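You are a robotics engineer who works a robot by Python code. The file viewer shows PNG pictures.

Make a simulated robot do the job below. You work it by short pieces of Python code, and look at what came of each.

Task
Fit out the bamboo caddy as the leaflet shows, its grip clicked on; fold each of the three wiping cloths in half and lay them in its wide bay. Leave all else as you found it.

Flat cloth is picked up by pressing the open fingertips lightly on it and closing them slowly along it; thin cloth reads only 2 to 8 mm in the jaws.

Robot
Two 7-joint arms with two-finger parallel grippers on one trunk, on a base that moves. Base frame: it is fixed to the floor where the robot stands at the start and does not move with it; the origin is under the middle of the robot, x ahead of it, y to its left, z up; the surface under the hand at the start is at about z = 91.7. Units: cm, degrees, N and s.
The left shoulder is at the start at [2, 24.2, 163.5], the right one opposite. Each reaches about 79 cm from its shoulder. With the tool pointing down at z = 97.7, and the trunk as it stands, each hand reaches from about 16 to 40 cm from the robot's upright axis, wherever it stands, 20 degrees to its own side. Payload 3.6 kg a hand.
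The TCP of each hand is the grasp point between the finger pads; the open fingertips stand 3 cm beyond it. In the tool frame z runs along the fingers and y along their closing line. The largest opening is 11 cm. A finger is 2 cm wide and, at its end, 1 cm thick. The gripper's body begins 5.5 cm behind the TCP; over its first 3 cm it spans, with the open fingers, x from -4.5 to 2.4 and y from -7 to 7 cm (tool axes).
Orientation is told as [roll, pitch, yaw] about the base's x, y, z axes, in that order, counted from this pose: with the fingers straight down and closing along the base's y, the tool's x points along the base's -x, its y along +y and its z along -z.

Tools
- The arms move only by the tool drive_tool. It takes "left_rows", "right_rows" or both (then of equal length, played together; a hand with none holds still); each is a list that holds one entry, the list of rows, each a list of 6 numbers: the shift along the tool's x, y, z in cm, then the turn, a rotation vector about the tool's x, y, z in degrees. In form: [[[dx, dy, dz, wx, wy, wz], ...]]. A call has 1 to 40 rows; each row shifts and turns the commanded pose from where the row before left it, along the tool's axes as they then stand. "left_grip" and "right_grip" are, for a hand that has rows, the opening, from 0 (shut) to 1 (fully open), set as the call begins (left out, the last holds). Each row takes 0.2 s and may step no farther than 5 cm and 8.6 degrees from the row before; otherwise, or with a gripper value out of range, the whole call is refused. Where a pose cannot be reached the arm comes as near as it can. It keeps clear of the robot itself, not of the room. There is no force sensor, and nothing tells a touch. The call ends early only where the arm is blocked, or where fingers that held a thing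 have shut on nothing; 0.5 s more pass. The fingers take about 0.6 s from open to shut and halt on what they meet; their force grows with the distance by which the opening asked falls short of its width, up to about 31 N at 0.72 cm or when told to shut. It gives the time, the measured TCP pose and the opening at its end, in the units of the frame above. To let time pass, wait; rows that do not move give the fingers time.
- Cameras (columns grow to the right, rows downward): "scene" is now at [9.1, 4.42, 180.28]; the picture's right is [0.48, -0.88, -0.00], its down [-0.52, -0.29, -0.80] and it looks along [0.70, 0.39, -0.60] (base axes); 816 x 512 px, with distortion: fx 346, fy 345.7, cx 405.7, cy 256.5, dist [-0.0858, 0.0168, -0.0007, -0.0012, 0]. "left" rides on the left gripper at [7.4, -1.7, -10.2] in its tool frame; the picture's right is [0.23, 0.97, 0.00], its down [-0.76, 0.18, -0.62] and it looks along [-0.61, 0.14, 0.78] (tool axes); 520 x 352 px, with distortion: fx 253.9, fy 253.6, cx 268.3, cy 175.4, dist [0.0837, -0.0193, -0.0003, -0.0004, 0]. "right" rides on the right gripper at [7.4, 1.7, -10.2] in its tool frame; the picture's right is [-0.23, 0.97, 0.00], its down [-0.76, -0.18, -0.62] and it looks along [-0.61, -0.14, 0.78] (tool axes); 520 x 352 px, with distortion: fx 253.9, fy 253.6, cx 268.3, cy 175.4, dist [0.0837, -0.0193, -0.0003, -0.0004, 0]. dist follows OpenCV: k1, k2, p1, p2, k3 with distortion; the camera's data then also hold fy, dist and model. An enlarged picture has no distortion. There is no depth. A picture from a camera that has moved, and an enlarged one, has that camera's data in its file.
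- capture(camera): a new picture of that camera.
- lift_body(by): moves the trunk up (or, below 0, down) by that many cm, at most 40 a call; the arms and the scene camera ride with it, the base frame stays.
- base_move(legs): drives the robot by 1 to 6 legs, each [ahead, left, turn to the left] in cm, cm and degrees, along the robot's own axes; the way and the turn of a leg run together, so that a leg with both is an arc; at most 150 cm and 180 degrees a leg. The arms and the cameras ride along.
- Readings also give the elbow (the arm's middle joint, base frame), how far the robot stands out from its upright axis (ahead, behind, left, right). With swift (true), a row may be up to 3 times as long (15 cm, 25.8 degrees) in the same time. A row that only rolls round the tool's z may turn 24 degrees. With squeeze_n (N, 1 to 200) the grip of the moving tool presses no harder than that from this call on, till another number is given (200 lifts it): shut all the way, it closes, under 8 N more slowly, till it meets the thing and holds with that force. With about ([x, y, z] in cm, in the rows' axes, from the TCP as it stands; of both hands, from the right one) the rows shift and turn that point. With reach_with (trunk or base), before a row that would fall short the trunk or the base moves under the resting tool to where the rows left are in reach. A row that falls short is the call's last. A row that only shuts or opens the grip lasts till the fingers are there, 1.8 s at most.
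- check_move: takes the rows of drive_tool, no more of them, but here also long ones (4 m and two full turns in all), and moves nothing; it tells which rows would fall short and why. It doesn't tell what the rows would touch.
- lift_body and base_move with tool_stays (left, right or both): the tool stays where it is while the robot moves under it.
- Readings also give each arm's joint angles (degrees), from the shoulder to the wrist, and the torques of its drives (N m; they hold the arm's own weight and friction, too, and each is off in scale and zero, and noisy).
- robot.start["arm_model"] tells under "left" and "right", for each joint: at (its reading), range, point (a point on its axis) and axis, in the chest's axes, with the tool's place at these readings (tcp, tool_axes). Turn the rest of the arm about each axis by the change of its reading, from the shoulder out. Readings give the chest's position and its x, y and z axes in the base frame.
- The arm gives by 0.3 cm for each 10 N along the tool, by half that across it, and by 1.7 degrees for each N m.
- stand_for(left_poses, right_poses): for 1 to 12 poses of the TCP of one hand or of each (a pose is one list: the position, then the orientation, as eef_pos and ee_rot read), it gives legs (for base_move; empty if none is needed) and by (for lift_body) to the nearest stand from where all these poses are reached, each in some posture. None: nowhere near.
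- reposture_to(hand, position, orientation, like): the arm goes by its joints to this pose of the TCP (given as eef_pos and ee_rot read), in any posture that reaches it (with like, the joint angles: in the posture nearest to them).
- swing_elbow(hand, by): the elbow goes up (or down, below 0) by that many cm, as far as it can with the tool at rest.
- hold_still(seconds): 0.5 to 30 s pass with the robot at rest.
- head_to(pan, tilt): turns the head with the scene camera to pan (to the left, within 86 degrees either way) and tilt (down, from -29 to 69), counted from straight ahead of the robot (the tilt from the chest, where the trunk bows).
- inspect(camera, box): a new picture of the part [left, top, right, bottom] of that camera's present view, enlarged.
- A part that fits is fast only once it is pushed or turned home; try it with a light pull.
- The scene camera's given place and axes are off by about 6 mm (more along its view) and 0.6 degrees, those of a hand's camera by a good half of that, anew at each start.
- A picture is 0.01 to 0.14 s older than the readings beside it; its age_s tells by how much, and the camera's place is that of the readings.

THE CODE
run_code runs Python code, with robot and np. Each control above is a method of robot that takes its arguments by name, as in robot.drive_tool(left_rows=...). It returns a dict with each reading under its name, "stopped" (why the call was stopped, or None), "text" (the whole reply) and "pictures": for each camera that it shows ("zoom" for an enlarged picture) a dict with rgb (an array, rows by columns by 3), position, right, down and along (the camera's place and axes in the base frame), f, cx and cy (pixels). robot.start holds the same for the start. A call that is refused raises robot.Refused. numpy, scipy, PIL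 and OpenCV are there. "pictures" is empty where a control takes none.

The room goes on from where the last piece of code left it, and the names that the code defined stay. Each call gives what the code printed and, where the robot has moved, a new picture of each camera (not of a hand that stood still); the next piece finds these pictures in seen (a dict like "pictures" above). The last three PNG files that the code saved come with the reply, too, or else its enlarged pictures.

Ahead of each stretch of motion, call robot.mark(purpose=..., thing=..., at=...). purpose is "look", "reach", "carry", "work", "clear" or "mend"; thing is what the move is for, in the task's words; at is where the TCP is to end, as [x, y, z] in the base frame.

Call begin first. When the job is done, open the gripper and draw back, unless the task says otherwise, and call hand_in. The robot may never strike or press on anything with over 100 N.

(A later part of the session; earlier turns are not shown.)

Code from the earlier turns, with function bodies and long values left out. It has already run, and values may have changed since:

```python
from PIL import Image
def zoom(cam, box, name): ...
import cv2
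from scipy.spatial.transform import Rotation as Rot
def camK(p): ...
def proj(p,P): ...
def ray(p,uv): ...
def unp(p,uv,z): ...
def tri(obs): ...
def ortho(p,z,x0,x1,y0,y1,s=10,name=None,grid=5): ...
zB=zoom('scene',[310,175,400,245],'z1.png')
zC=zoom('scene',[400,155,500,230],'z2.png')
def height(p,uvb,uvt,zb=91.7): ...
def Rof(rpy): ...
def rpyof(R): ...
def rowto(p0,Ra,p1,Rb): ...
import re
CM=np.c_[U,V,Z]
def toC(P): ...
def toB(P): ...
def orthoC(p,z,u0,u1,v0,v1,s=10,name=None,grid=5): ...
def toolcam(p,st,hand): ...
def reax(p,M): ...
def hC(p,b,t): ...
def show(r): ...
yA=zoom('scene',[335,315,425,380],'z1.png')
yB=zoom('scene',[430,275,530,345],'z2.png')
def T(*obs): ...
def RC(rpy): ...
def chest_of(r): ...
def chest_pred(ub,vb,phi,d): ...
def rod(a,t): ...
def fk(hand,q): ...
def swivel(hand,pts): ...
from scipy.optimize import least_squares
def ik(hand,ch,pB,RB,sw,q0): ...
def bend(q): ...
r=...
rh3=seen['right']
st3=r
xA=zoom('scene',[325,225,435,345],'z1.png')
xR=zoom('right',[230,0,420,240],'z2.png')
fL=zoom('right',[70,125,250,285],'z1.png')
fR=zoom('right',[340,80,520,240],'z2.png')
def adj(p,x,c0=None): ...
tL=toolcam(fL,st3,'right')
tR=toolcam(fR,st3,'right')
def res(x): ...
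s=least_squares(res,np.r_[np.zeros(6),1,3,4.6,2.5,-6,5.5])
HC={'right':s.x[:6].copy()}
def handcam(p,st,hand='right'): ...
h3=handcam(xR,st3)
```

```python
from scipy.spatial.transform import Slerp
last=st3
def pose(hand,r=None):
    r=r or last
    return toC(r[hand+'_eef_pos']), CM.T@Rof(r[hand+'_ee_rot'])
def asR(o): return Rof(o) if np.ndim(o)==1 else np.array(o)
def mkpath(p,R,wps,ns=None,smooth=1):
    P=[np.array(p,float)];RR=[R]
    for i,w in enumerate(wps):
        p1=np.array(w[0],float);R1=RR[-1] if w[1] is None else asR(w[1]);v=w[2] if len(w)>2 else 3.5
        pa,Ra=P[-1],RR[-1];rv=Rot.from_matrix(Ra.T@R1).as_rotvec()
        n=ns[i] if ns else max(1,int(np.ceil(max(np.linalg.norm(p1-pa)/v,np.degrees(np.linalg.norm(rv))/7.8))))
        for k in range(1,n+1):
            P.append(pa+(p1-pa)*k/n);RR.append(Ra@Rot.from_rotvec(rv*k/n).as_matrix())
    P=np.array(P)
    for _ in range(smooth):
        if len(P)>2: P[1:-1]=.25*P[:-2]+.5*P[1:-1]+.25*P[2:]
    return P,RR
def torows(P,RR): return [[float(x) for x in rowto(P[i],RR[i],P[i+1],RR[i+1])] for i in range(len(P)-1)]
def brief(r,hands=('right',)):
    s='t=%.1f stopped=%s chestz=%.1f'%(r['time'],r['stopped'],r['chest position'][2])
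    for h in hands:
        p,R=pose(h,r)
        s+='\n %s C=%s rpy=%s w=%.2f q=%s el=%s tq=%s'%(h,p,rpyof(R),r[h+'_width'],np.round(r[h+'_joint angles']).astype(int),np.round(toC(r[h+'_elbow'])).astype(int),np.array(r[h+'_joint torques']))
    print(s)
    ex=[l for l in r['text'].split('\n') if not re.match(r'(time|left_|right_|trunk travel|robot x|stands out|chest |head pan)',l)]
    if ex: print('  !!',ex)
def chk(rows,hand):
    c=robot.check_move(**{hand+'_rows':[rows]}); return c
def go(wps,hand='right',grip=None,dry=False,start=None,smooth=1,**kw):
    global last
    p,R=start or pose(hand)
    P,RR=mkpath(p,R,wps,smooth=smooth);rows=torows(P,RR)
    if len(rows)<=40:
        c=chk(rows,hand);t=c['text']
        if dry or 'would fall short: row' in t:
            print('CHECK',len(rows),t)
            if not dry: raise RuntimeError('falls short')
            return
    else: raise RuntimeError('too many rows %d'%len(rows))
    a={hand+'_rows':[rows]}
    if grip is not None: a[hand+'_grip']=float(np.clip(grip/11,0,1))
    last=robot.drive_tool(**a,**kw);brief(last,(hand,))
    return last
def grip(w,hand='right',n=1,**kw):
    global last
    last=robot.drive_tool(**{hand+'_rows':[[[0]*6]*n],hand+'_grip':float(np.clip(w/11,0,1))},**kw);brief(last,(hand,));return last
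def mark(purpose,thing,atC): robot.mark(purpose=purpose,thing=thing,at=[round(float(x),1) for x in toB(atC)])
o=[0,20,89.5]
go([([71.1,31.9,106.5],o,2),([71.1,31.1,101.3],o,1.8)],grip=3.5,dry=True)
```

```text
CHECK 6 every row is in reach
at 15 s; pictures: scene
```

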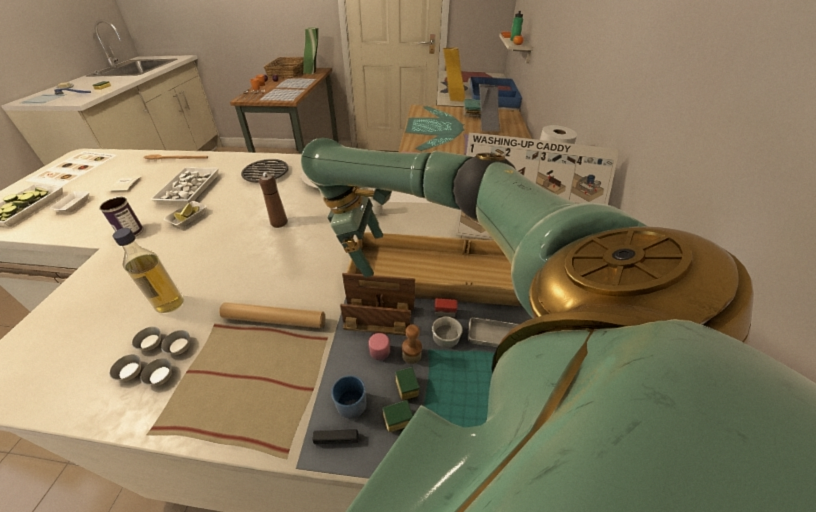

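```python
mark('reach','handle board of the caddy',[71.1,31.1,101.3])
go([([71.1,31.9,106.5],o,2),([71.1,31.1,101.3],o,1.8)],grip=3.5)
wA=zoom('scene',[330,235,430,335],'z1.png')
```

```text
t=17.0 stopped=None chestz=141.4
 right C=[ 71.06  31.06 101.27] rpy=[ 0.  20.  89.4] w=3.50 q=[  53   48  -65   60  101 -113   18] el=[ 59  13 128] tq=[13.27  6.6   4.48  1.42 -0.12 -0.41 -0.16]
  !! ["right joints allow a turn about the tool's z of: [150.0, -190.0]"]
at 17 s; pictures: scene, right, z1.png
```

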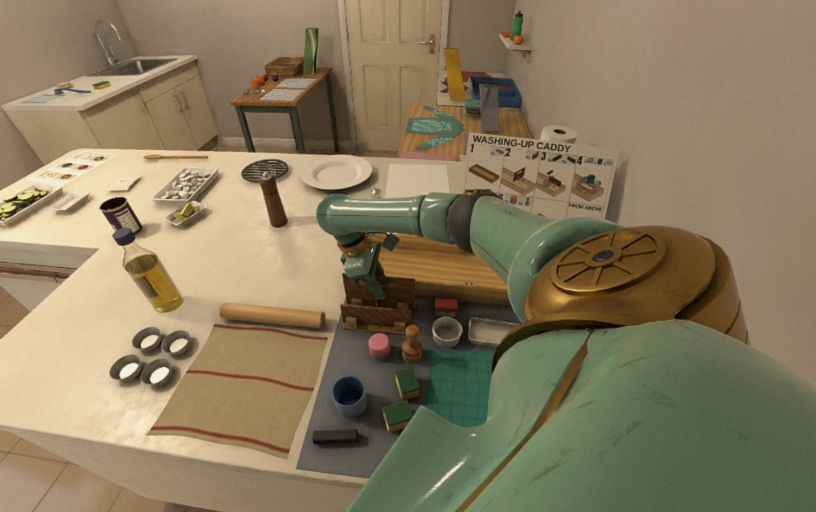

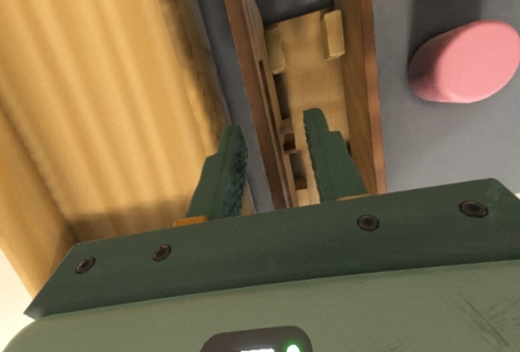

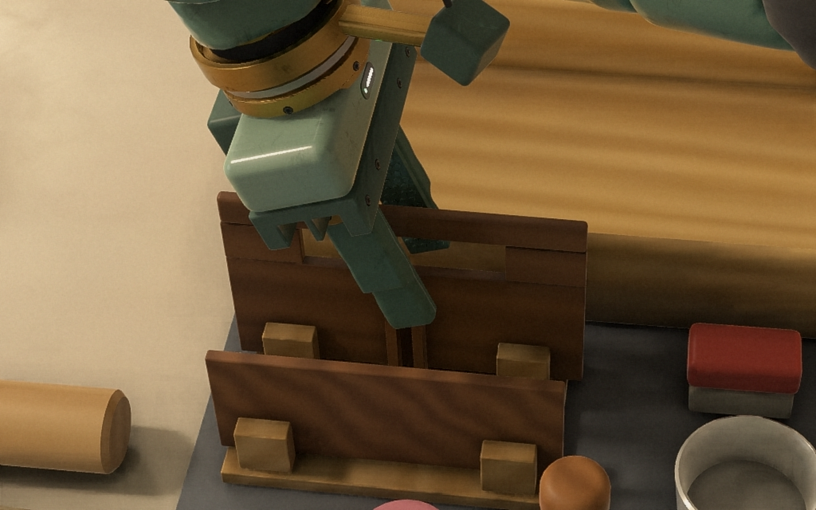

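```python
def toolpts(pts,r=None,hand='right'):
    r=r or last
    return np.array(r[hand+'_eef_pos'])+np.atleast_2d(np.array(pts,float))@Rof(r[hand+'_ee_rot']).T
print(proj(wA,toolpts([[-.96,2.7,3],[.96,2.7,3],[-.96,-1.75,3],[.96,-1.75,3]])))
rh4=seen['right'];st4=last
h4=handcam(rh4,last)
orthoC(h4,102.6,66,76,22,36,60,'z1.png',1)
wR=zoom('right',[190,0,390,220],'z2.png')
```

```text
[[388.3  332.31]
 [427.95 325.97]
 [405.12 259.08]
 [443.27 252.46]]
at 17 s; pictures: z1.png, z2.png
```

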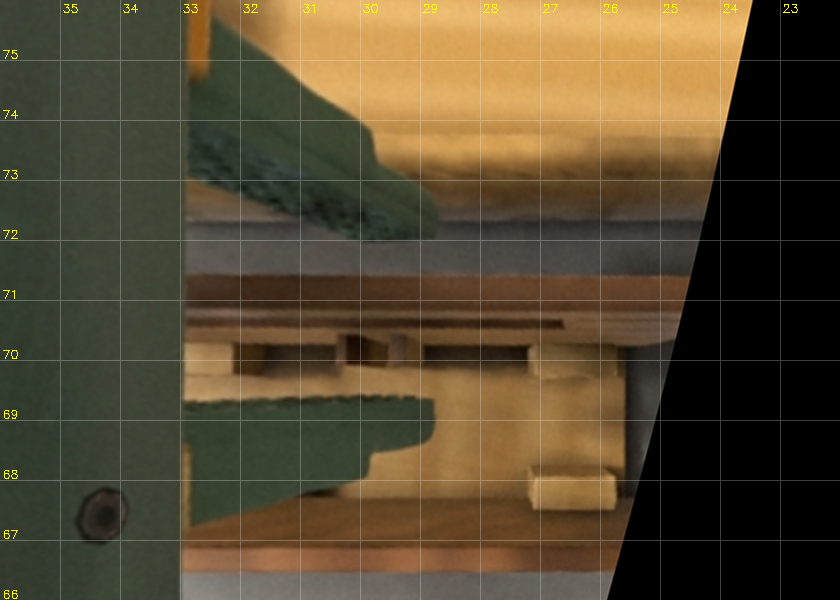

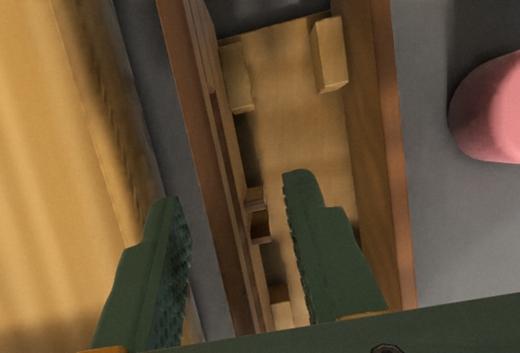

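```python
grip(0)
mark('carry','handle board of the caddy',[84.2,9.9,108.3])
p,R=pose('right')
go([(p+[0,0,3.2],None,1.2),(p+[0,0,8.5],None,2.8),([84.2,9.9,110],[0,20,180],3),([84.2,9.9,108.3],None,1.7)])
```

```text
t=17.6 stopped=None chestz=141.4
 right C=[ 71.08  31.08 101.32] rpy=[ 0.  20.1 89.3] w=0.56 q=[  53   48  -65   60  101 -113   18] el=[ 59  13 128] tq=[11.98  5.93  4.56  1.97  0.11 -0.15 -0.13]
  !! ["right joints allow a turn about the tool's z of: [150.0, -190.0]"]
t=21.8 stopped=None chestz=141.4
 right C=[ 84.25   9.92 108.21] rpy=[   0.    19.7 -179.7] w=0.56 q=[  32   92  -63   82   92  -54 -105] el=[ 59  -7 141] tq=[ 4.96 13.64  5.63 -1.5  -0.37  0.08 -0.11]
  !! ["right joints allow a turn about the tool's z of: [270.0, -60.0]"]
at 22 s; pictures: scene, right
```

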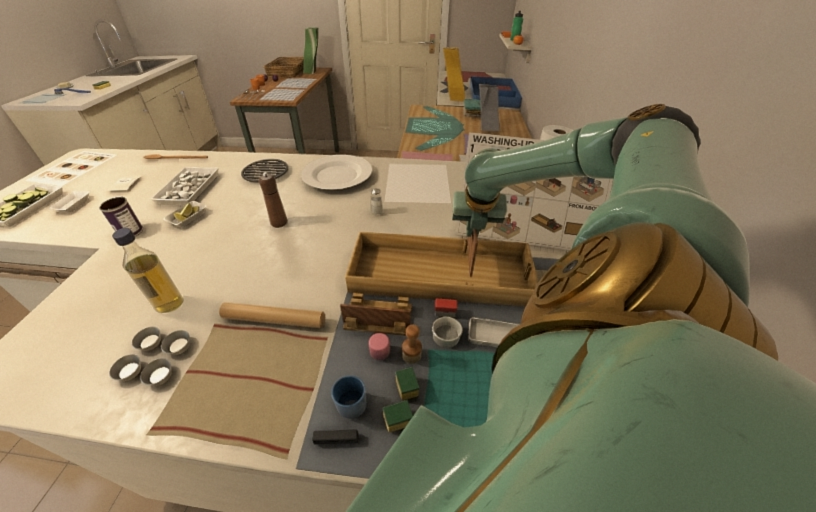

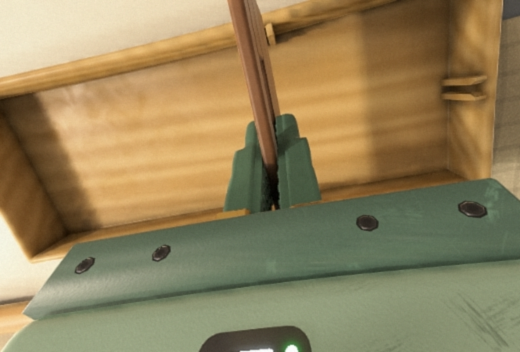

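```python
st5=last;rh5=seen['right'];sc5=seen['scene']
vA=zoom('scene',[425,215,525,305],'z1.png')
vR=zoom('right',[220,0,320,68],'z2.png')
h5=handcam(rh5,last)
orthoC(h5,97.6,72,96,-10,42,20,'z3.png',2);
```

```text
at 22 s; pictures: z1.png, z2.png, z3.png
```

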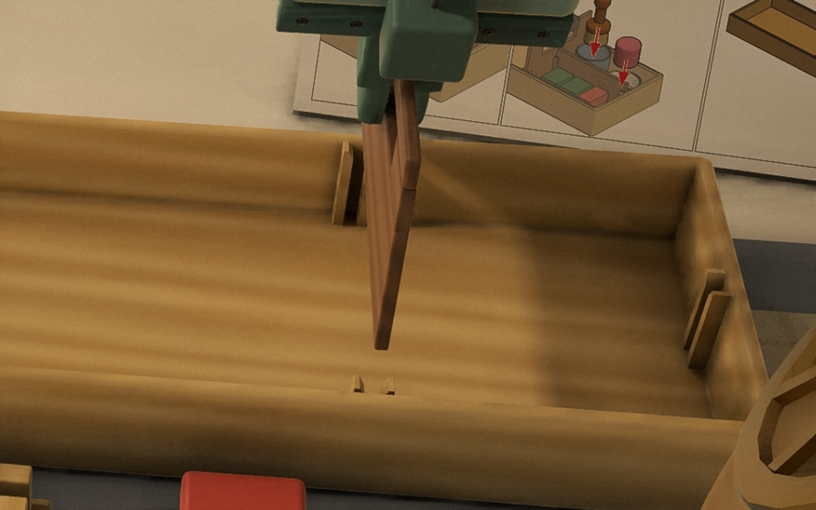

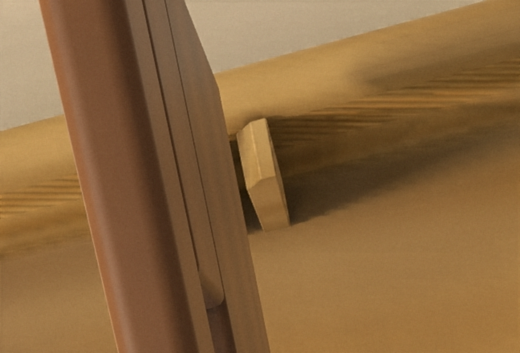

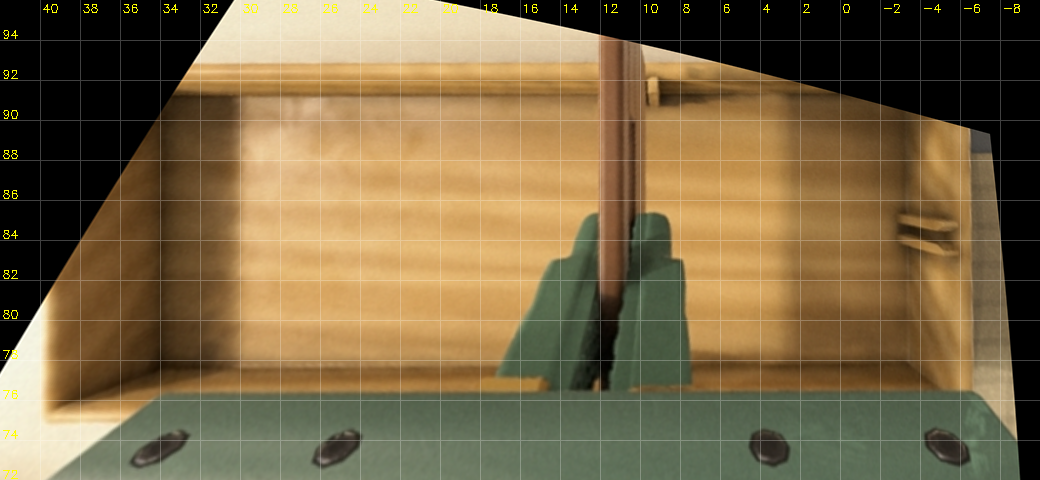

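```python
hv=handcam(vR,st5)
print('cam',toC(hv['position']))
for dz in (0,.3):
    print('board far bottom corner (right face)',toC(unp(hv,(217,83),99.35+dz)))
    print('guide top back',toC(unp(hv,(265,119),97.3+dz)),toC(unp(hv,(250,123),97.3+dz)),'front',toC(unp(hv,(276,176),97.3+dz)),'foot',toC(unp(hv,[(263,231),(290,225)],92.4+dz)))
    print('wall outer',toC(unp(hv,[(218,74),(500,0),(0,132)],97.5+dz)),'floor line',toC(unp(hv,[(300,205),(500,135),(20,255)],92.4+dz)))
print('scene')
print('board near bottom',toC(unp(vA,[(375,349),(388,349)],99.3)))
print('board far bottom left',toC(unp(vA,[(363,182)],99.3)))
print('near guides',toC(unp(vA,[(356,376),(391,378)],97.2)),toC(unp(vA,[(356,391),(390,393)],97.5)))
print('far guide',toC(unp(vA,[(346,142)],97.2)),toC(unp(vA,[(332,223),(343,225),(358,225)],92.3)))
print('tri near guide',T((vA,(356,376)),(yB,(224,386)),(zC,(216,326))),T((vA,(391,378)),(yB,(259,388)),(zC,(245,331))))
print('FR',T((vA,(709,158)),(yB,(624,109)),(zC,(630,123))))
vB=zoom('scene',[448,240,500,300],'z1.png')
```

```text
cam [ 87.56   8.59 120.17]
board far bottom corner (right face) [92.35  9.64 99.35]
guide top back [92.2   9.14 97.3 ] [92.2   9.38 97.3 ] front [91.42  9.14 97.3 ] foot [[91.4   9.68 92.4 ]
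 [91.39  9.17 92.4 ]]
wall outer [[92.89  9.7  97.5 ]
 [92.87  5.54 97.5 ]
 [92.89 13.09 97.5 ]] floor line [[91.68  8.92 92.4 ]
 [91.99  5.17 92.4 ]
 [92.01 14.28 92.4 ]]
board far bottom corner (right face) [92.28  9.63 99.65]
guide top back [92.14  9.14 97.6 ] [92.14  9.37 97.6 ] front [91.37  9.13 97.6 ] foot [[91.36  9.67 92.7 ]
 [91.35  9.16 92.7 ]]
wall outer [[92.82  9.68 97.8 ]
 [92.8   5.58 97.8 ]
 [92.82 13.03 97.8 ]] floor line [[91.63  8.91 92.7 ]
 [91.95  5.2  92.7 ]
 [91.96 14.22 92.7 ]]
scene
board near bottom [[76.78  9.92 99.3 ]
 [76.84  9.37 99.3 ]]
board far bottom left [[87.63 10.07 99.3 ]]
near guides [[77.17 10.45 97.2 ]
 [77.2   8.96 97.2 ]] [[75.99 10.52 97.5 ]
 [76.02  9.09 97.5 ]]
far guide [[93.09 10.47 97.2 ]] [[92.61 10.63 92.3 ]
 [92.51 10.08 92.3 ]
 [92.59  9.33 92.3 ]]
tri near guide (array([77.2 , 10.45, 97.15]), [0.02, 0.05, 0.03]) (array([76.97,  9.07, 97.43]), [0.07, 0.08, 0.02])
FR (array([93.56, -6.97, 97.29]), [0.04, 0.05, 0.06])
at 22 s; pictures: z1.png
```

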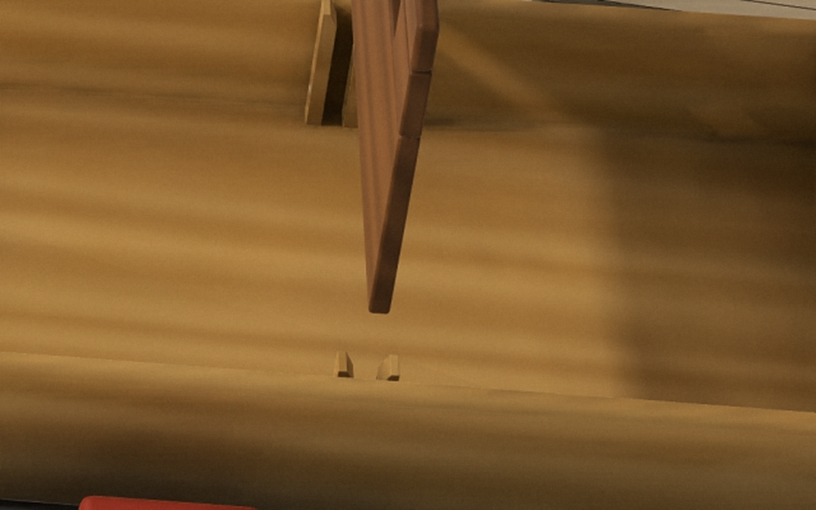

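```python
p,R=pose('right')
go([(p+[-.45,.1,-1.5],None,.8)])
st6=last
vB=zoom('scene',[448,240,500,300],'z1.png')
vR=zoom('right',[220,0,320,68],'z2.png')
```

```text
t=22.6 stopped=None chestz=141.4
 right C=[ 83.84  10.01 106.74] rpy=[   0.    19.7 -179.8] w=0.56 q=[  31   91  -64   81   90  -52 -104] el=[ 59  -6 140] tq=[ 5.07 14.03  5.72 -0.92 -0.35 -0.12 -0.08]
  !! ["right joints allow a turn about the tool's z of: [270.0, -70.0]"]
at 23 s; pictures: scene, right, z1.png, z2.png
```

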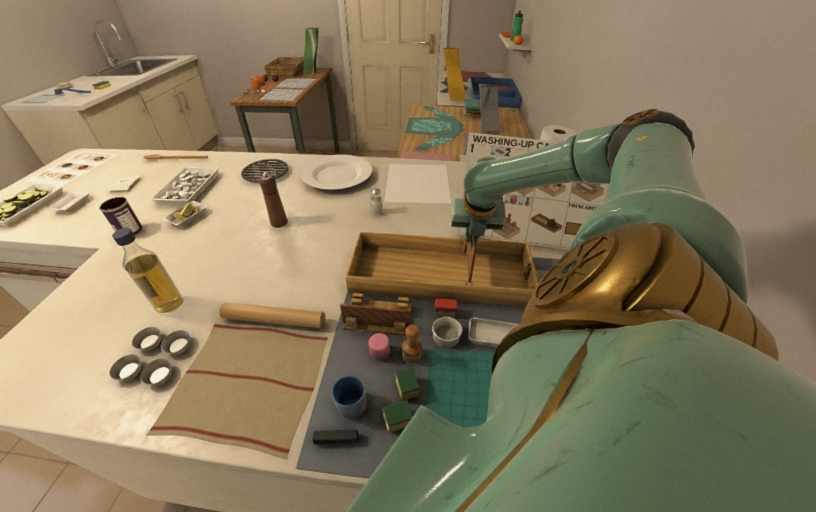

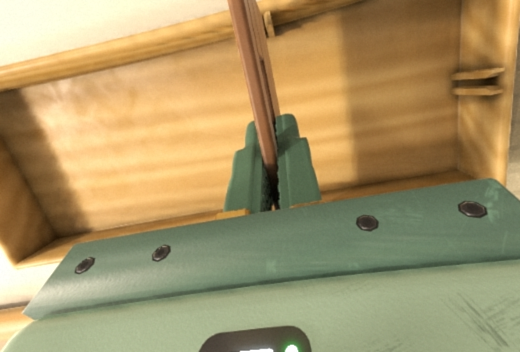

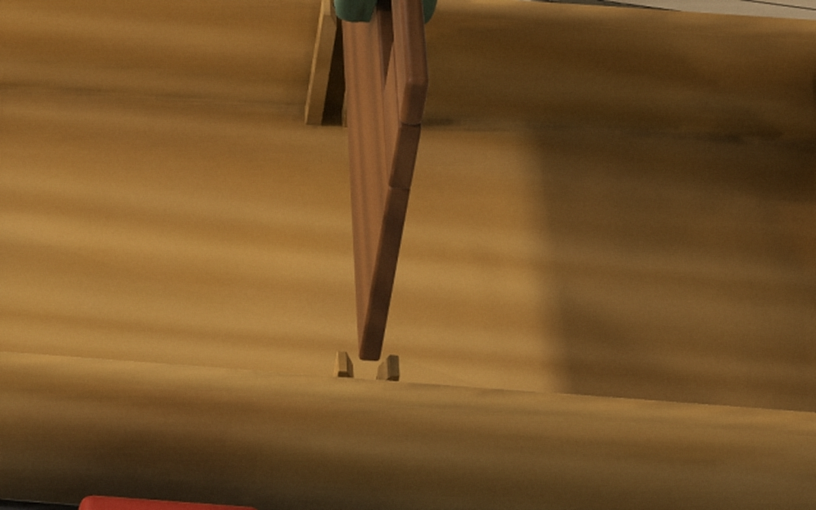

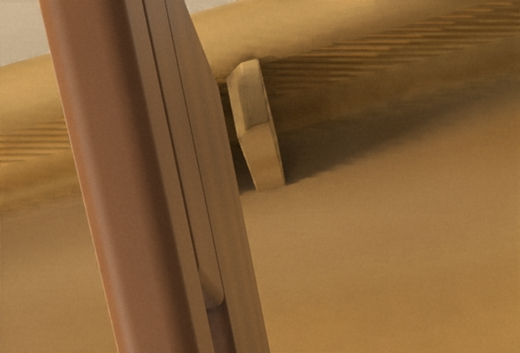

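```python
mark('work','handle board into the caddy slots',[83.84,10.03,101.2])
p,R=pose('right')
go([(p+[0,.03,-1.6],None,.55)])
tq=np.array(last['right_joint torques'])
if abs(tq[1]-14)<2.5 and not last['stopped']:
    go([([p[0],p[1]+.03,102.2],None,1.0),([p[0],p[1]+.03,101.25],None,.5)])
vB=zoom('scene',[428,215,528,305],'z1.png')
```

```text
t=23.7 stopped=None chestz=141.5
 right C=[ 83.96  10.04 105.72] rpy=[ -0.1  18.9 180. ] w=0.56 q=[  30   90  -64   79   91  -52 -106] el=[ 59  -6 140] tq=[ 1.23  7.61  1.47  1.2   0.38 -0.05 -0.12]
  !! ["right joints allow a turn about the tool's z of: [270.0, -60.0]"]
at 24 s; pictures: scene, right, z1.png
```

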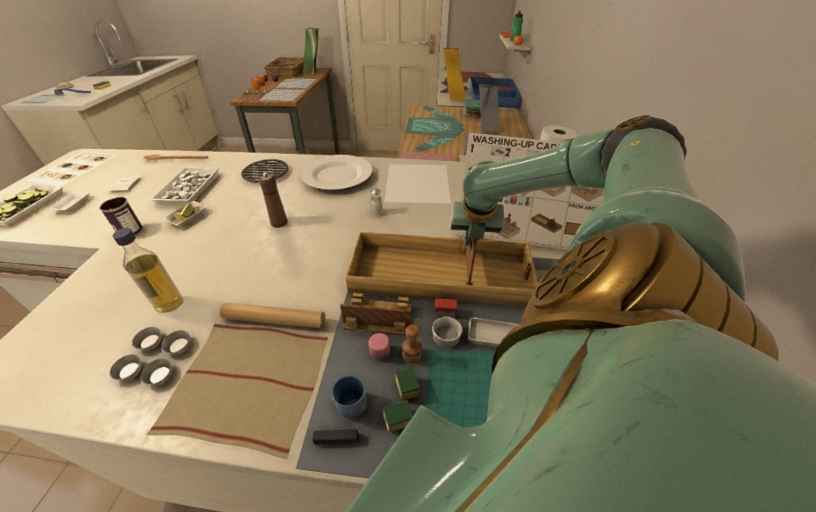

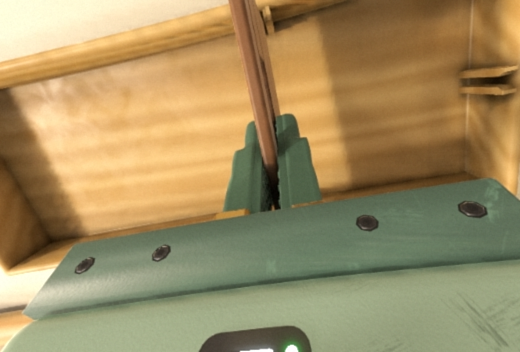

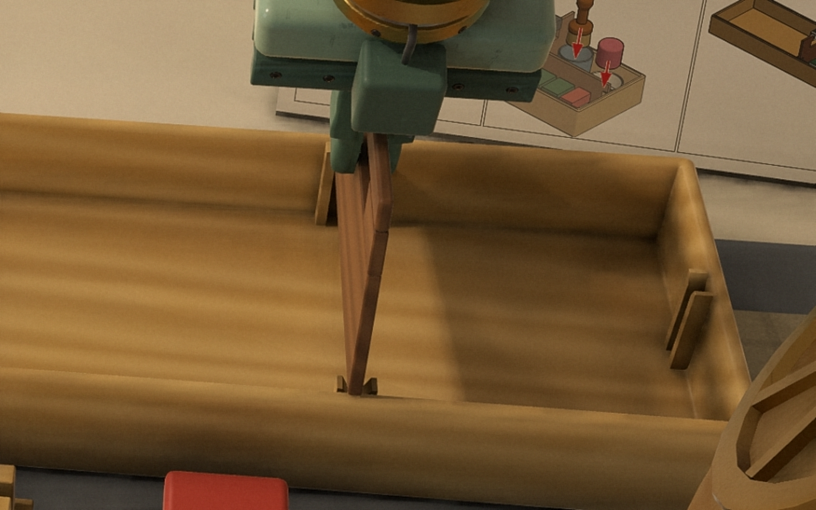

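```python
st7=last
vB=zoom('scene',[455,268,485,292],'z1.png')
vR=zoom('right',[230,0,310,54],'z2.png')
hv=handcam(vR,last)
```

```text
at 24 s; pictures: z1.png, z2.png
```

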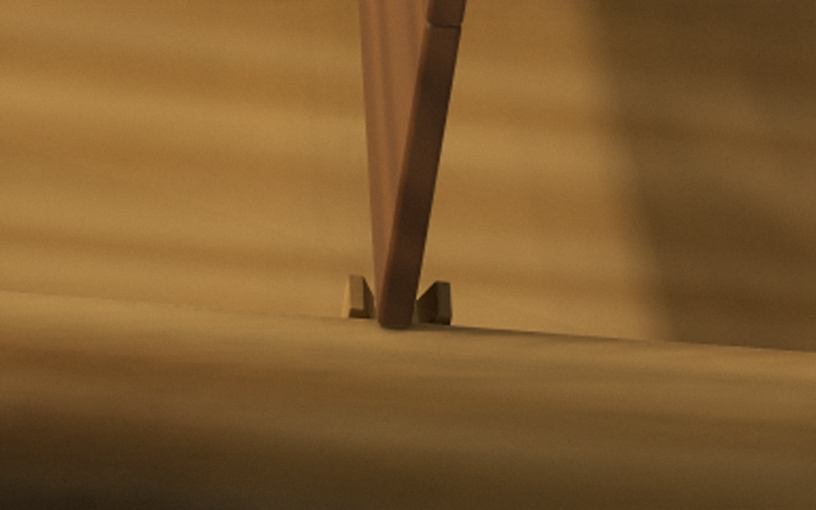

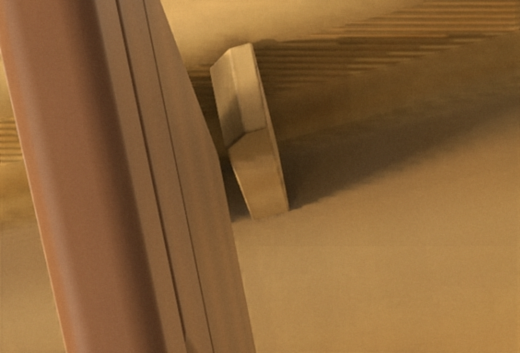

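```python
for z in (96.3,96.7,97.1): print(z,toC(unp(hv,(217,148),z)))
print('guide back',toC(unp(hv,[(251,42),(229,49)],97.3)),'front',toC(unp(hv,[(265,127)],97.3)),'foot',toC(unp(hv,[(252,218),(289,210)],92.4)))
print('scene near corner',toC(unp(vB,[(395,328)],97.3)),'wall edge',toC(unp(vB,[(340,319),(460,326)],97.3)))
# board outline in tool frame now and before
for nm,p_,st_,uv in (('before',rh5,st5,None),):
    pass
a=robot.capture(camera='right')['pictures']['right']
Image.fromarray(np.hstack([cv2.resize(rh5['rgb'][0:130,200:320],None,fx=4,fy=4,interpolation=cv2.INTER_CUBIC),cv2.resize(a['rgb'][0:130,200:320],None,fx=4,fy=4,interpolation=cv2.INTER_CUBIC)])).save('z1.png')
```

```text
96.3 [91.57  9.76 96.3 ]
96.7 [91.49  9.74 96.7 ]
97.1 [91.41  9.72 97.1 ]
guide back [[92.23  9.15 97.3 ]
 [92.23  9.39 97.3 ]] front [[91.45  9.17 97.3 ]] foot [[91.42  9.68 92.4 ]
 [91.4   9.18 92.4 ]]
scene near corner [[75.97  9.82 97.3 ]] wall edge [[76.08 10.74 97.3 ]
 [76.12  8.72 97.3 ]]
at 24 s; pictures: z1.png
```

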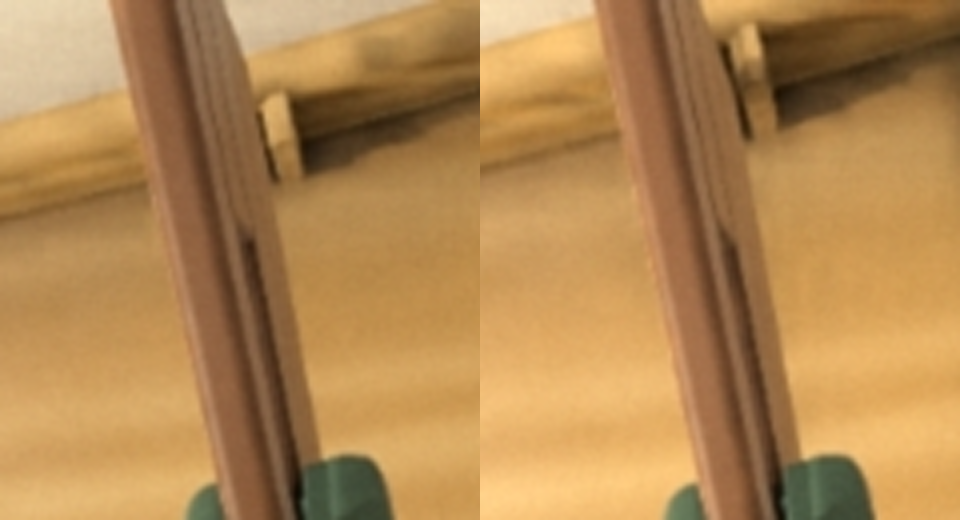

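```python
mark('mend','handle board into the caddy slots',[84.0,10.03,106.1])
go([([83.84,10.04,106.05],[0,19.7,180],1),([83.98,10.03,106.1],[0,21.7,180],1)],start=(np.array([83.84,10.04,105.14]),Rof([0,19.7,180])),smooth=0)
vB=zoom('scene',[455,268,485,292],'z1.png')
vR=zoom('right',[230,0,310,54],'z2.png')
hv=handcam(vR,last)
```

```text
t=24.5 stopped=None chestz=141.4
 right C=[ 83.89  10.08 106.13] rpy=[ -0.2  22.  180. ] w=0.56 q=[  30   91  -65   82   85  -50 -100] el=[ 59  -6 140] tq=[ 5.61 13.42  5.47 -1.64 -0.42 -0.2  -0.22]
  !! ["right joints allow a turn about the tool's z of: [270.0, -70.0]"]
at 24 s; pictures: scene, right, z1.png, z2.png
```

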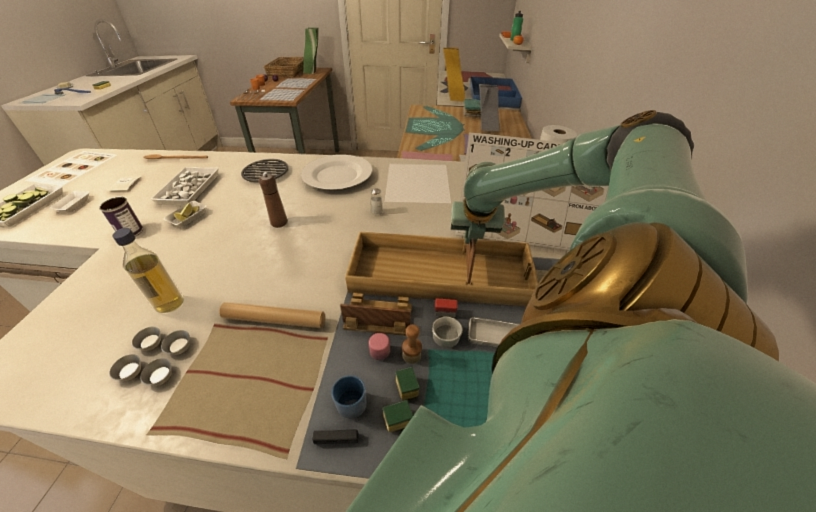

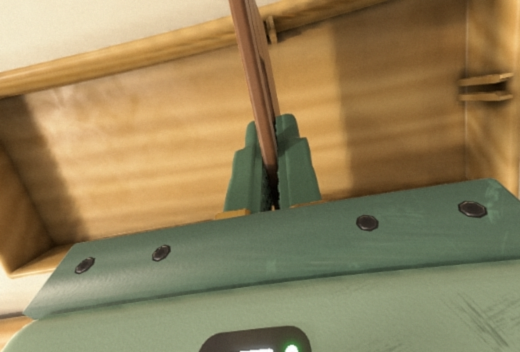

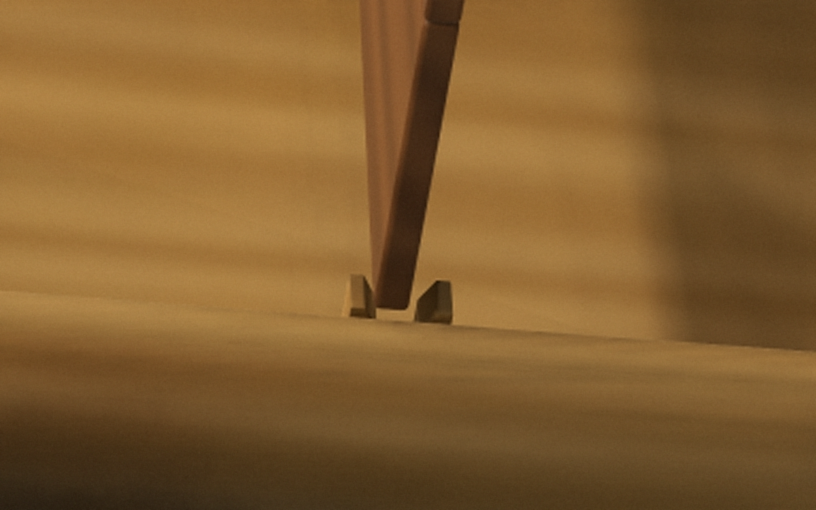

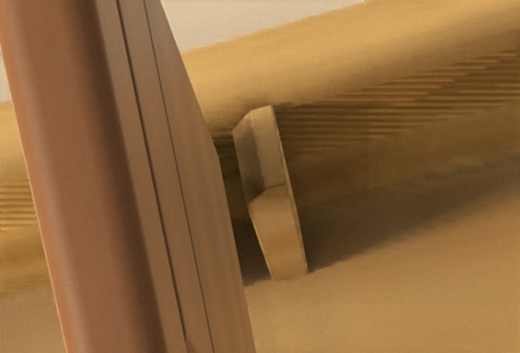

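```python
mark('work','handle board into the caddy slots',[83.9,10.03,101.1])
p,R=pose('right')
go([(p+[0.02,-.04,-1.2],None,.6)])
tq=np.array(last['right_joint torques'])
if abs(tq[1]-14)<2.5 and not last['stopped']:
    p,R=pose('right')
    go([([p[0],p[1],101.9],None,1.0),([p[0],p[1],101.0],None,.45)])
vB=zoom('scene',[428,215,528,305],'z1.png')
```

```text
t=25.5 stopped=None chestz=141.5
 right C=[ 84.26  10.03 105.58] rpy=[ -0.4  21.3 179.8] w=0.56 q=[  30   90  -64   80   87  -50 -103] el=[ 59  -6 140] tq=[ 0.67  7.17  0.72  1.79  0.63 -0.3  -0.15]
  !! ["right joints allow a turn about the tool's z of: [270.0, -70.0]"]
at 25 s; pictures: scene, right, z1.png
```

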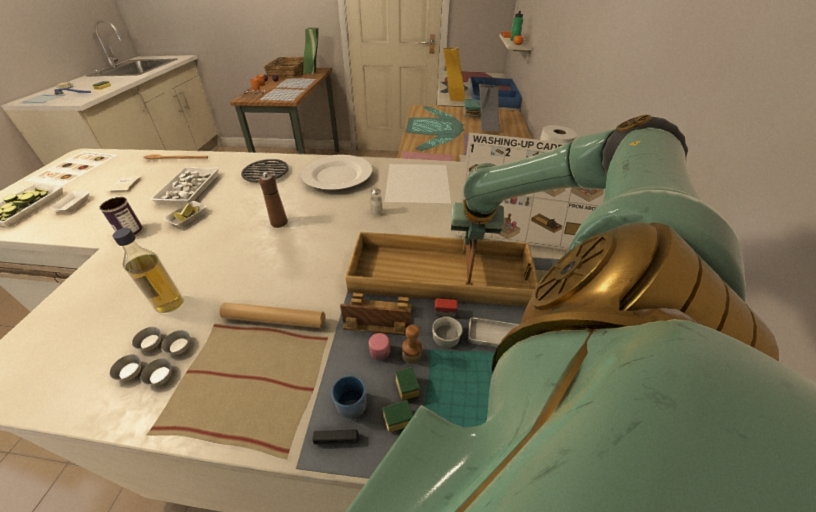

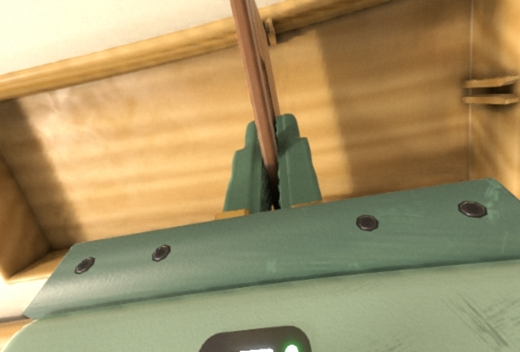

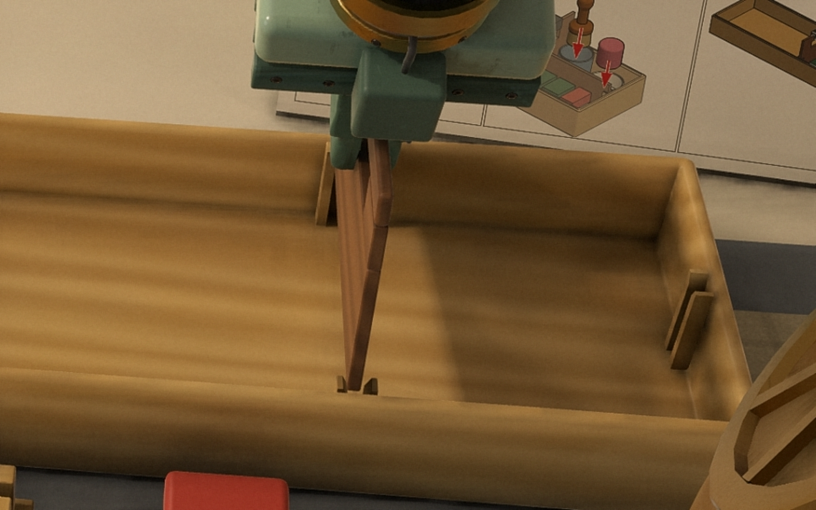

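```python
st8=last
vB=zoom('scene',[455,268,485,292],'z0.png')
Image.fromarray(cv2.resize(vB['rgb'][230:370,300:500],None,fx=4,fy=4,interpolation=cv2.INTER_CUBIC)).save('z1.png')
vR=zoom('right',[230,0,310,54],'z2.png')
hv=handcam(vR,last)
vR2=zoom('right',[440,50,520,130],'z3.png')
```

```text
at 25 s; pictures: z1.png, z2.png, z3.png
```

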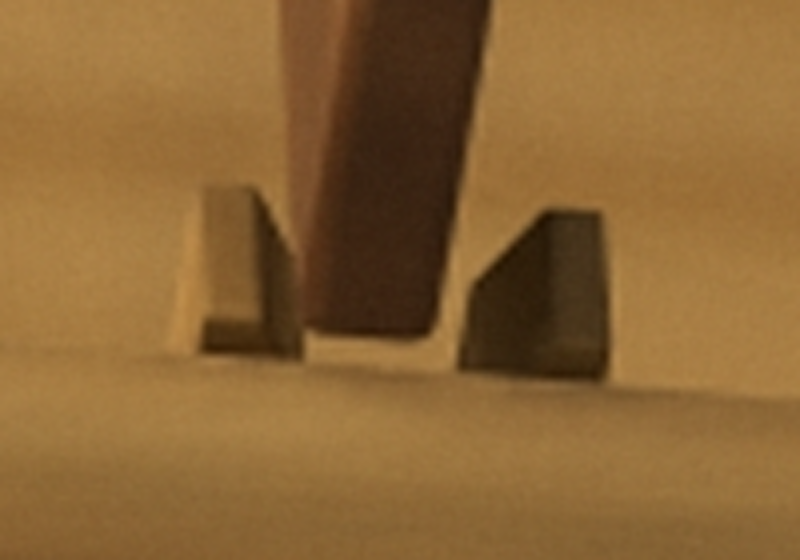

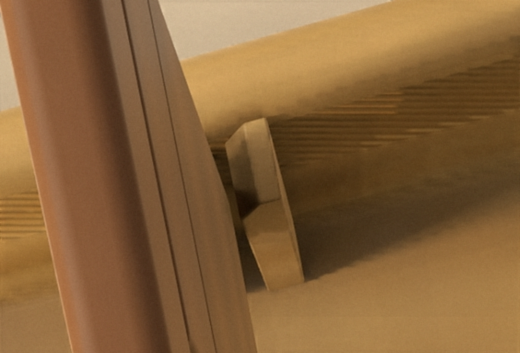

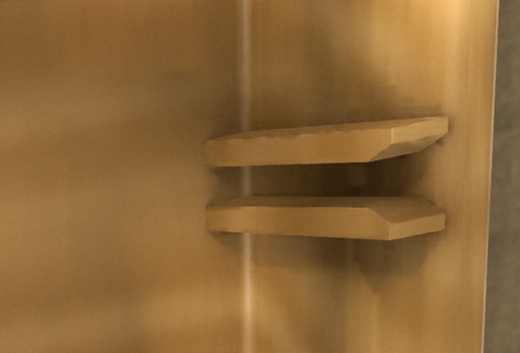

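```python
Rt5=Rof(st5['right_ee_rot']);t5=np.array(st5['right_eef_pos'])
cfar=Rt5.T@(toB([92.38,9.64,99.35])-t5);cnear=Rt5.T@(toB([92.38-16.3,9.64,99.35])-t5)
print(cfar,cnear)
piv=np.array([0,0,0.3])
def inhand(c,a): return piv+Rot.from_rotvec([0,np.radians(a),0]).apply(c-piv)
for a in (-6,-5,-4,-3,-2,0,2,3,4,5,6):
    P=toolpts([inhand(cfar,a),inhand(cnear,a)])
    print(a,proj(hv,P[0]),toC(P).ravel())
h5=handcam(rh5,st5);h8=handcam(seen['right'],st8)
e=handcam(vR2,st8)
print('end guides top',toC(unp(e,[(446,117),(446,131),(443,213),(443,229),(391,128),(391,142),(389,224),(389,239)],97.3)))
print('end guides foot',toC(unp(e,[(206,142),(206,167),(206,206),(206,231)],92.4)))
print('far guide',toC(unp(hv,[(264,118),(243,125)],97.3)))
```

```text
[ 4.67  0.33 11.08] [-10.68   0.24   5.59]
-6 [[230.36 210.  ]] [91.71  9.76 96.13 75.46  9.85 97.38]
-5 [[226.31 192.25]] [91.87  9.75 96.26 75.6   9.85 97.23]
-4 [[222.22 174.35]] [92.03  9.75 96.39 75.74  9.85 97.08]
-3 [[218.07 156.3 ]] [92.18  9.75 96.53 75.89  9.85 96.93]
-2 [[213.87 138.08]] [92.34  9.75 96.67 76.04  9.85 96.78]
0 [[205.29 101.17]] [92.63  9.75 96.95 76.34  9.85 96.49]
2 [[196.48  63.56]] [92.92  9.75 97.24 76.65  9.85 96.22]
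3 [[191.99  44.49]] [93.06  9.75 97.39 76.81  9.86 96.09]
4 [[187.42  25.24]] [93.19  9.75 97.55 76.97  9.86 95.96]
5 [[182.8    5.79]] [93.33  9.74 97.7  77.14  9.86 95.83]
6 [[178.1  -13.85]] [93.46  9.74 97.86 77.3   9.86 95.7 ]
end guides top [[84.87 -6.07 97.3 ]
 [84.66 -6.08 97.3 ]
 [83.42 -6.1  97.3 ]
 [83.17 -6.11 97.3 ]
 [84.88 -5.31 97.3 ]
 [84.67 -5.32 97.3 ]
 [83.42 -5.33 97.3 ]
 [83.18 -5.34 97.3 ]]
end guides foot [[84.77 -5.39 92.4 ]
 [84.3  -5.39 92.4 ]
 [83.55 -5.39 92.4 ]
 [83.07 -5.38 92.4 ]]
far guide [[92.24  9.15 97.3 ]
 [92.23  9.39 97.3 ]]
at 25 s; pictures: none, as the robot has not moved
```

```python
A=-6
cf,cn=inhand(cfar,A),inhand(cnear,A)
def tcp_for(pitch,ufar,znear,v=10.0):
    R=Rof([0,pitch,180]);return np.array([ufar-(R@cf)[0],v,znear-(R@cn)[2]]),R
pA,RA=tcp_for(24.1,92.22,97.65);print(pA,pA+RA@cf,pA+RA@cn)
mark('mend','handle board into the caddy slots',pA)
cmd=(np.array([83.91,10.04,104.93]),Rof([-.2,22,180]))
go([([84.1,10.02,105.9],[0,22.5,180],1),(pA,RA,1)],start=cmd,smooth=0)
vB=zoom('scene',[455,268,485,292],'z0.png')
Image.fromarray(cv2.resize(vB['rgb'][230:370,300:500],None,fx=4,fy=4,interpolation=cv2.INTER_CUBIC)).save('z1.png')
vR=zoom('right',[230,0,310,54],'z2.png')
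hv=handcam(vR,last)
```

```text
[ 84.31  10.   106.27] [92.22  9.67 97.19] [75.93  9.76 97.65]
t=26.3 stopped=None chestz=141.4
 right C=[ 84.24   9.99 106.2 ] rpy=[  0.4  23.6 180. ] w=0.56 q=[ 30  91 -64  82  82 -50 -98] el=[ 59  -6 140] tq=[ 6.21 14.44  6.31 -2.1  -0.71  0.05 -0.15]
  !! ["right joints allow a turn about the tool's z of: [270.0, -70.0]"]
at 26 s; pictures: scene, right, z0.png, z1.png, z2.png
```

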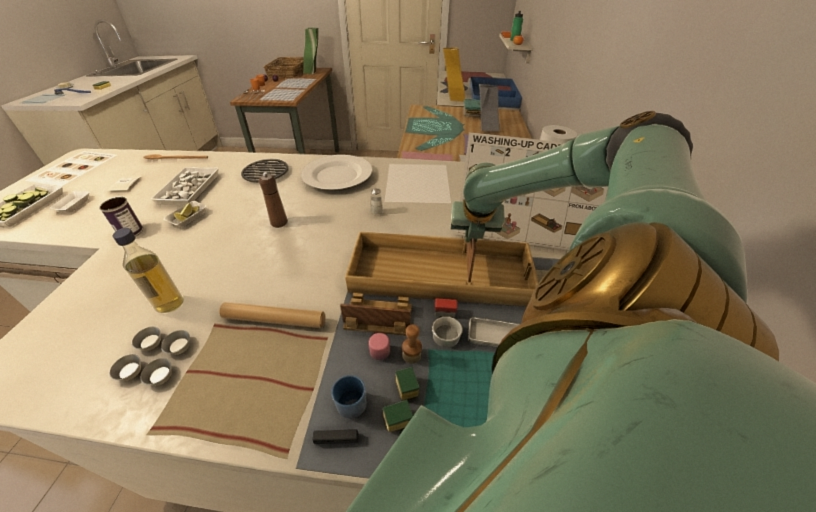

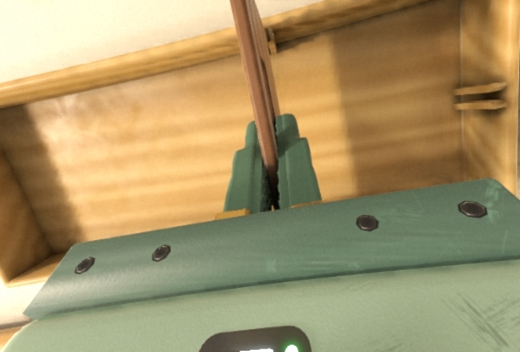

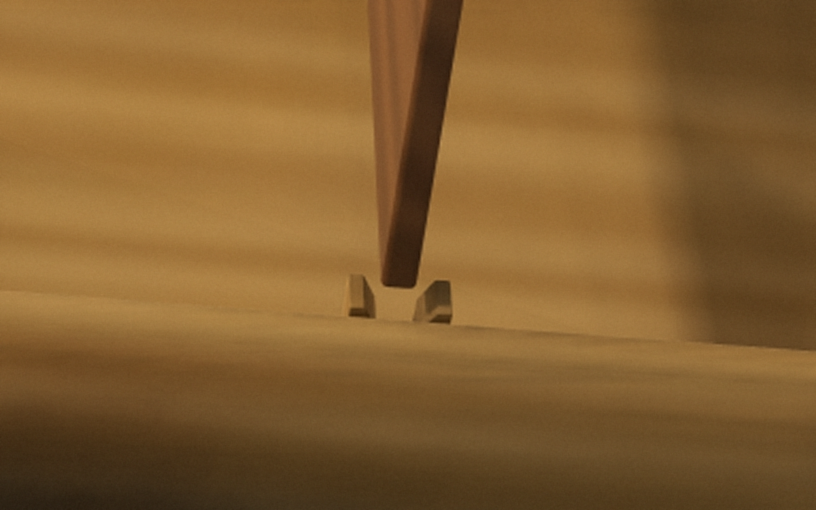

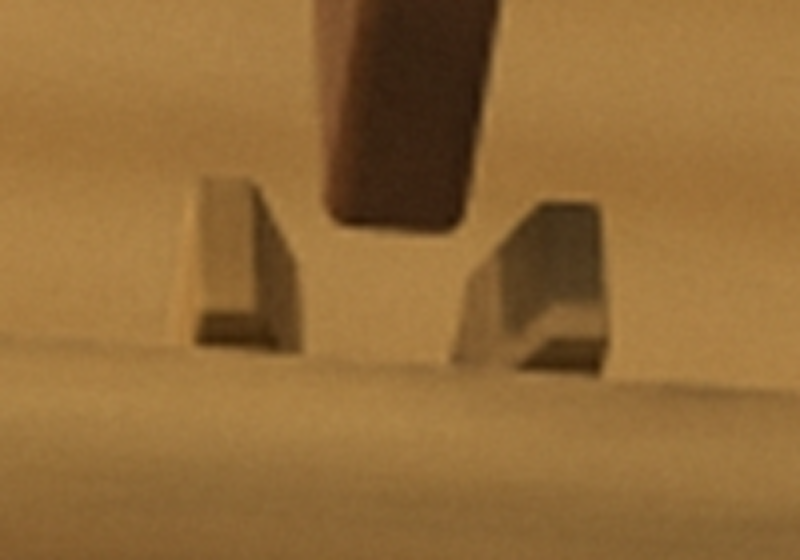

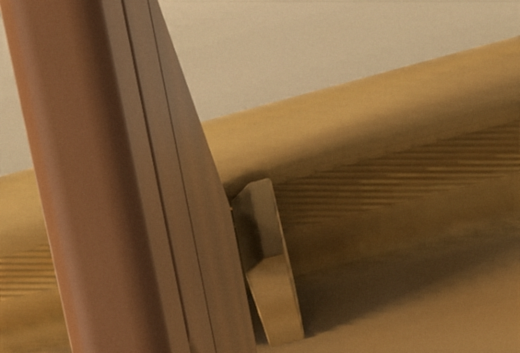

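```python
mark('work','handle board into the caddy slots',[84.0,10.0,101.0])
pB,RB=tcp_for(24.9,92.2,96.6)
go([(pB,RB,.55)],start=(pA,RA),smooth=0)
tq=np.array(last['right_joint torques'])
cmd=(pB,RB)
if abs(tq[1]-14)<3 and not last['stopped']:
    pC_,RC_=tcp_for(25.8,92.15,95.0);pD,RD=tcp_for(26.0,92.15,92.15)
    go([(pC_,RC_,.8),(pD,RD,.8)],start=(pB,RB),smooth=0);cmd=(pD,RD)
vB=zoom('scene',[428,215,528,305],'z1.png')
```

```text
t=27.0 stopped=None chestz=141.4
 right C=[ 84.11  10.02 105.43] rpy=[   0.1   24.6 -179.7] w=0.56 q=[ 29  90 -65  82  79 -48 -96] el=[ 59  -6 140] tq=[ 5.01 15.05  5.36 -2.41 -0.8   0.1  -0.02]
  !! ["right joints allow a turn about the tool's z of: [260.0, -70.0]"]
t=28.5 stopped=None chestz=141.5
 right C=[ 83.9    9.99 101.43] rpy=[   0.    25.9 -179.9] w=0.56 q=[ 26  85 -67  78  72 -43 -93] el=[ 60  -5 137] tq=[ 4.24 11.05  3.53 -0.93 -0.08 -0.13 -0.14]
  !! ["right joints allow a turn about the tool's z of: [260.0, -80.0]"]
at 29 s; pictures: scene, right, z1.png
```

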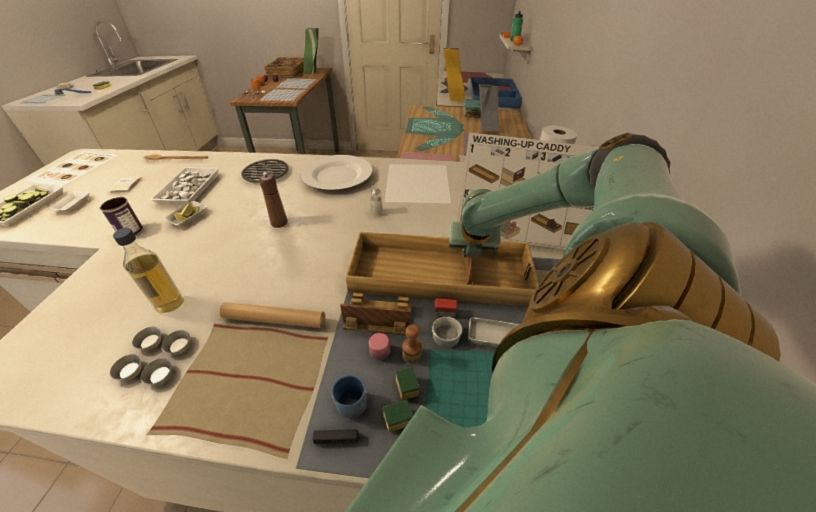

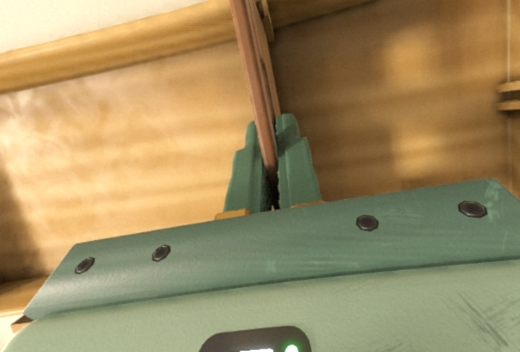

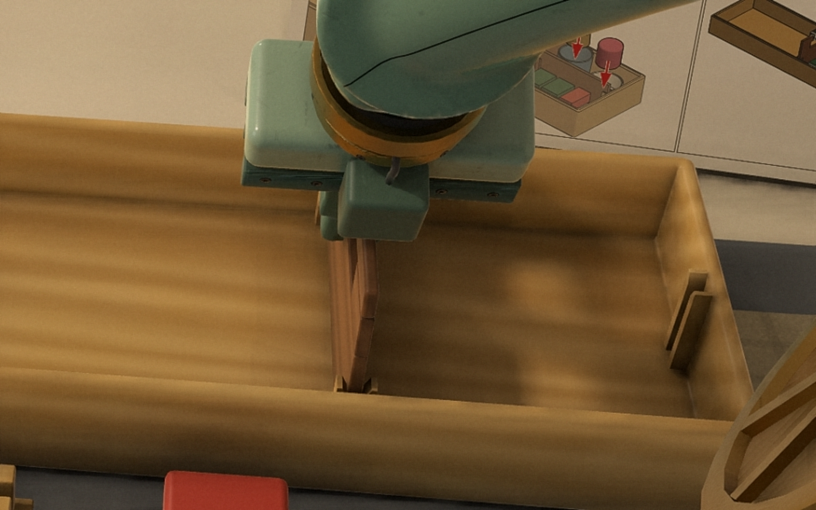

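```python
print(pD)
mark('clear','handle board of the caddy',[82.5,10,108.5])
p,R=pose('right')
go([(p+[0,0,.05],None,1),(p+[-.6,0,2.2],None,2.2),([81.5,10.5,108.5],[0,24,178],3)],start=cmd,grip=3.2)
mark('reach','divider of the caddy',[65.5,30.1,97.7])
o=[0,15,89.6]
go([([66.5,29,106.5],o,3.5),([65.5,30.3,103],o,2.5),([65.5,30.1,97.7],o,1.8)])
h=handcam(seen['right'] if False else robot.capture(camera='right')['pictures']['right'],last)
orthoC(h,98.1,60,71,21,36,60,'z1.png',1)
wA=zoom('scene',[330,255,430,345],'z2.png')
```

```text
[ 83.94  10.   101.04]
t=30.0 stopped=None chestz=141.4
 right C=[ 81.49  10.51 108.49] rpy=[  0.3  23.8 178.2] w=3.25 q=[ 28  96 -63  93  79 -53 -88] el=[ 59  -7 143] tq=[ 5.16 13.56  5.76 -1.42 -0.35 -0.2  -0.15]
  !! ["right joints allow a turn about the tool's z of: [260.0, -80.0]"]
t=33.9 stopped=None chestz=141.4
 right C=[65.59 30.16 97.81] rpy=[ 0.2 14.8 89.7] w=3.25 q=[  44   53  -63   76   97 -103   24] el=[ 59   9 127] tq=[10.44  7.58  5.39  1.71 -0.14 -0.26 -0.17]
  !! ["right joints allow a turn about the tool's z of: [150.0, -190.0]"]
at 34 s; pictures: scene, right, z1.png, z2.png
```

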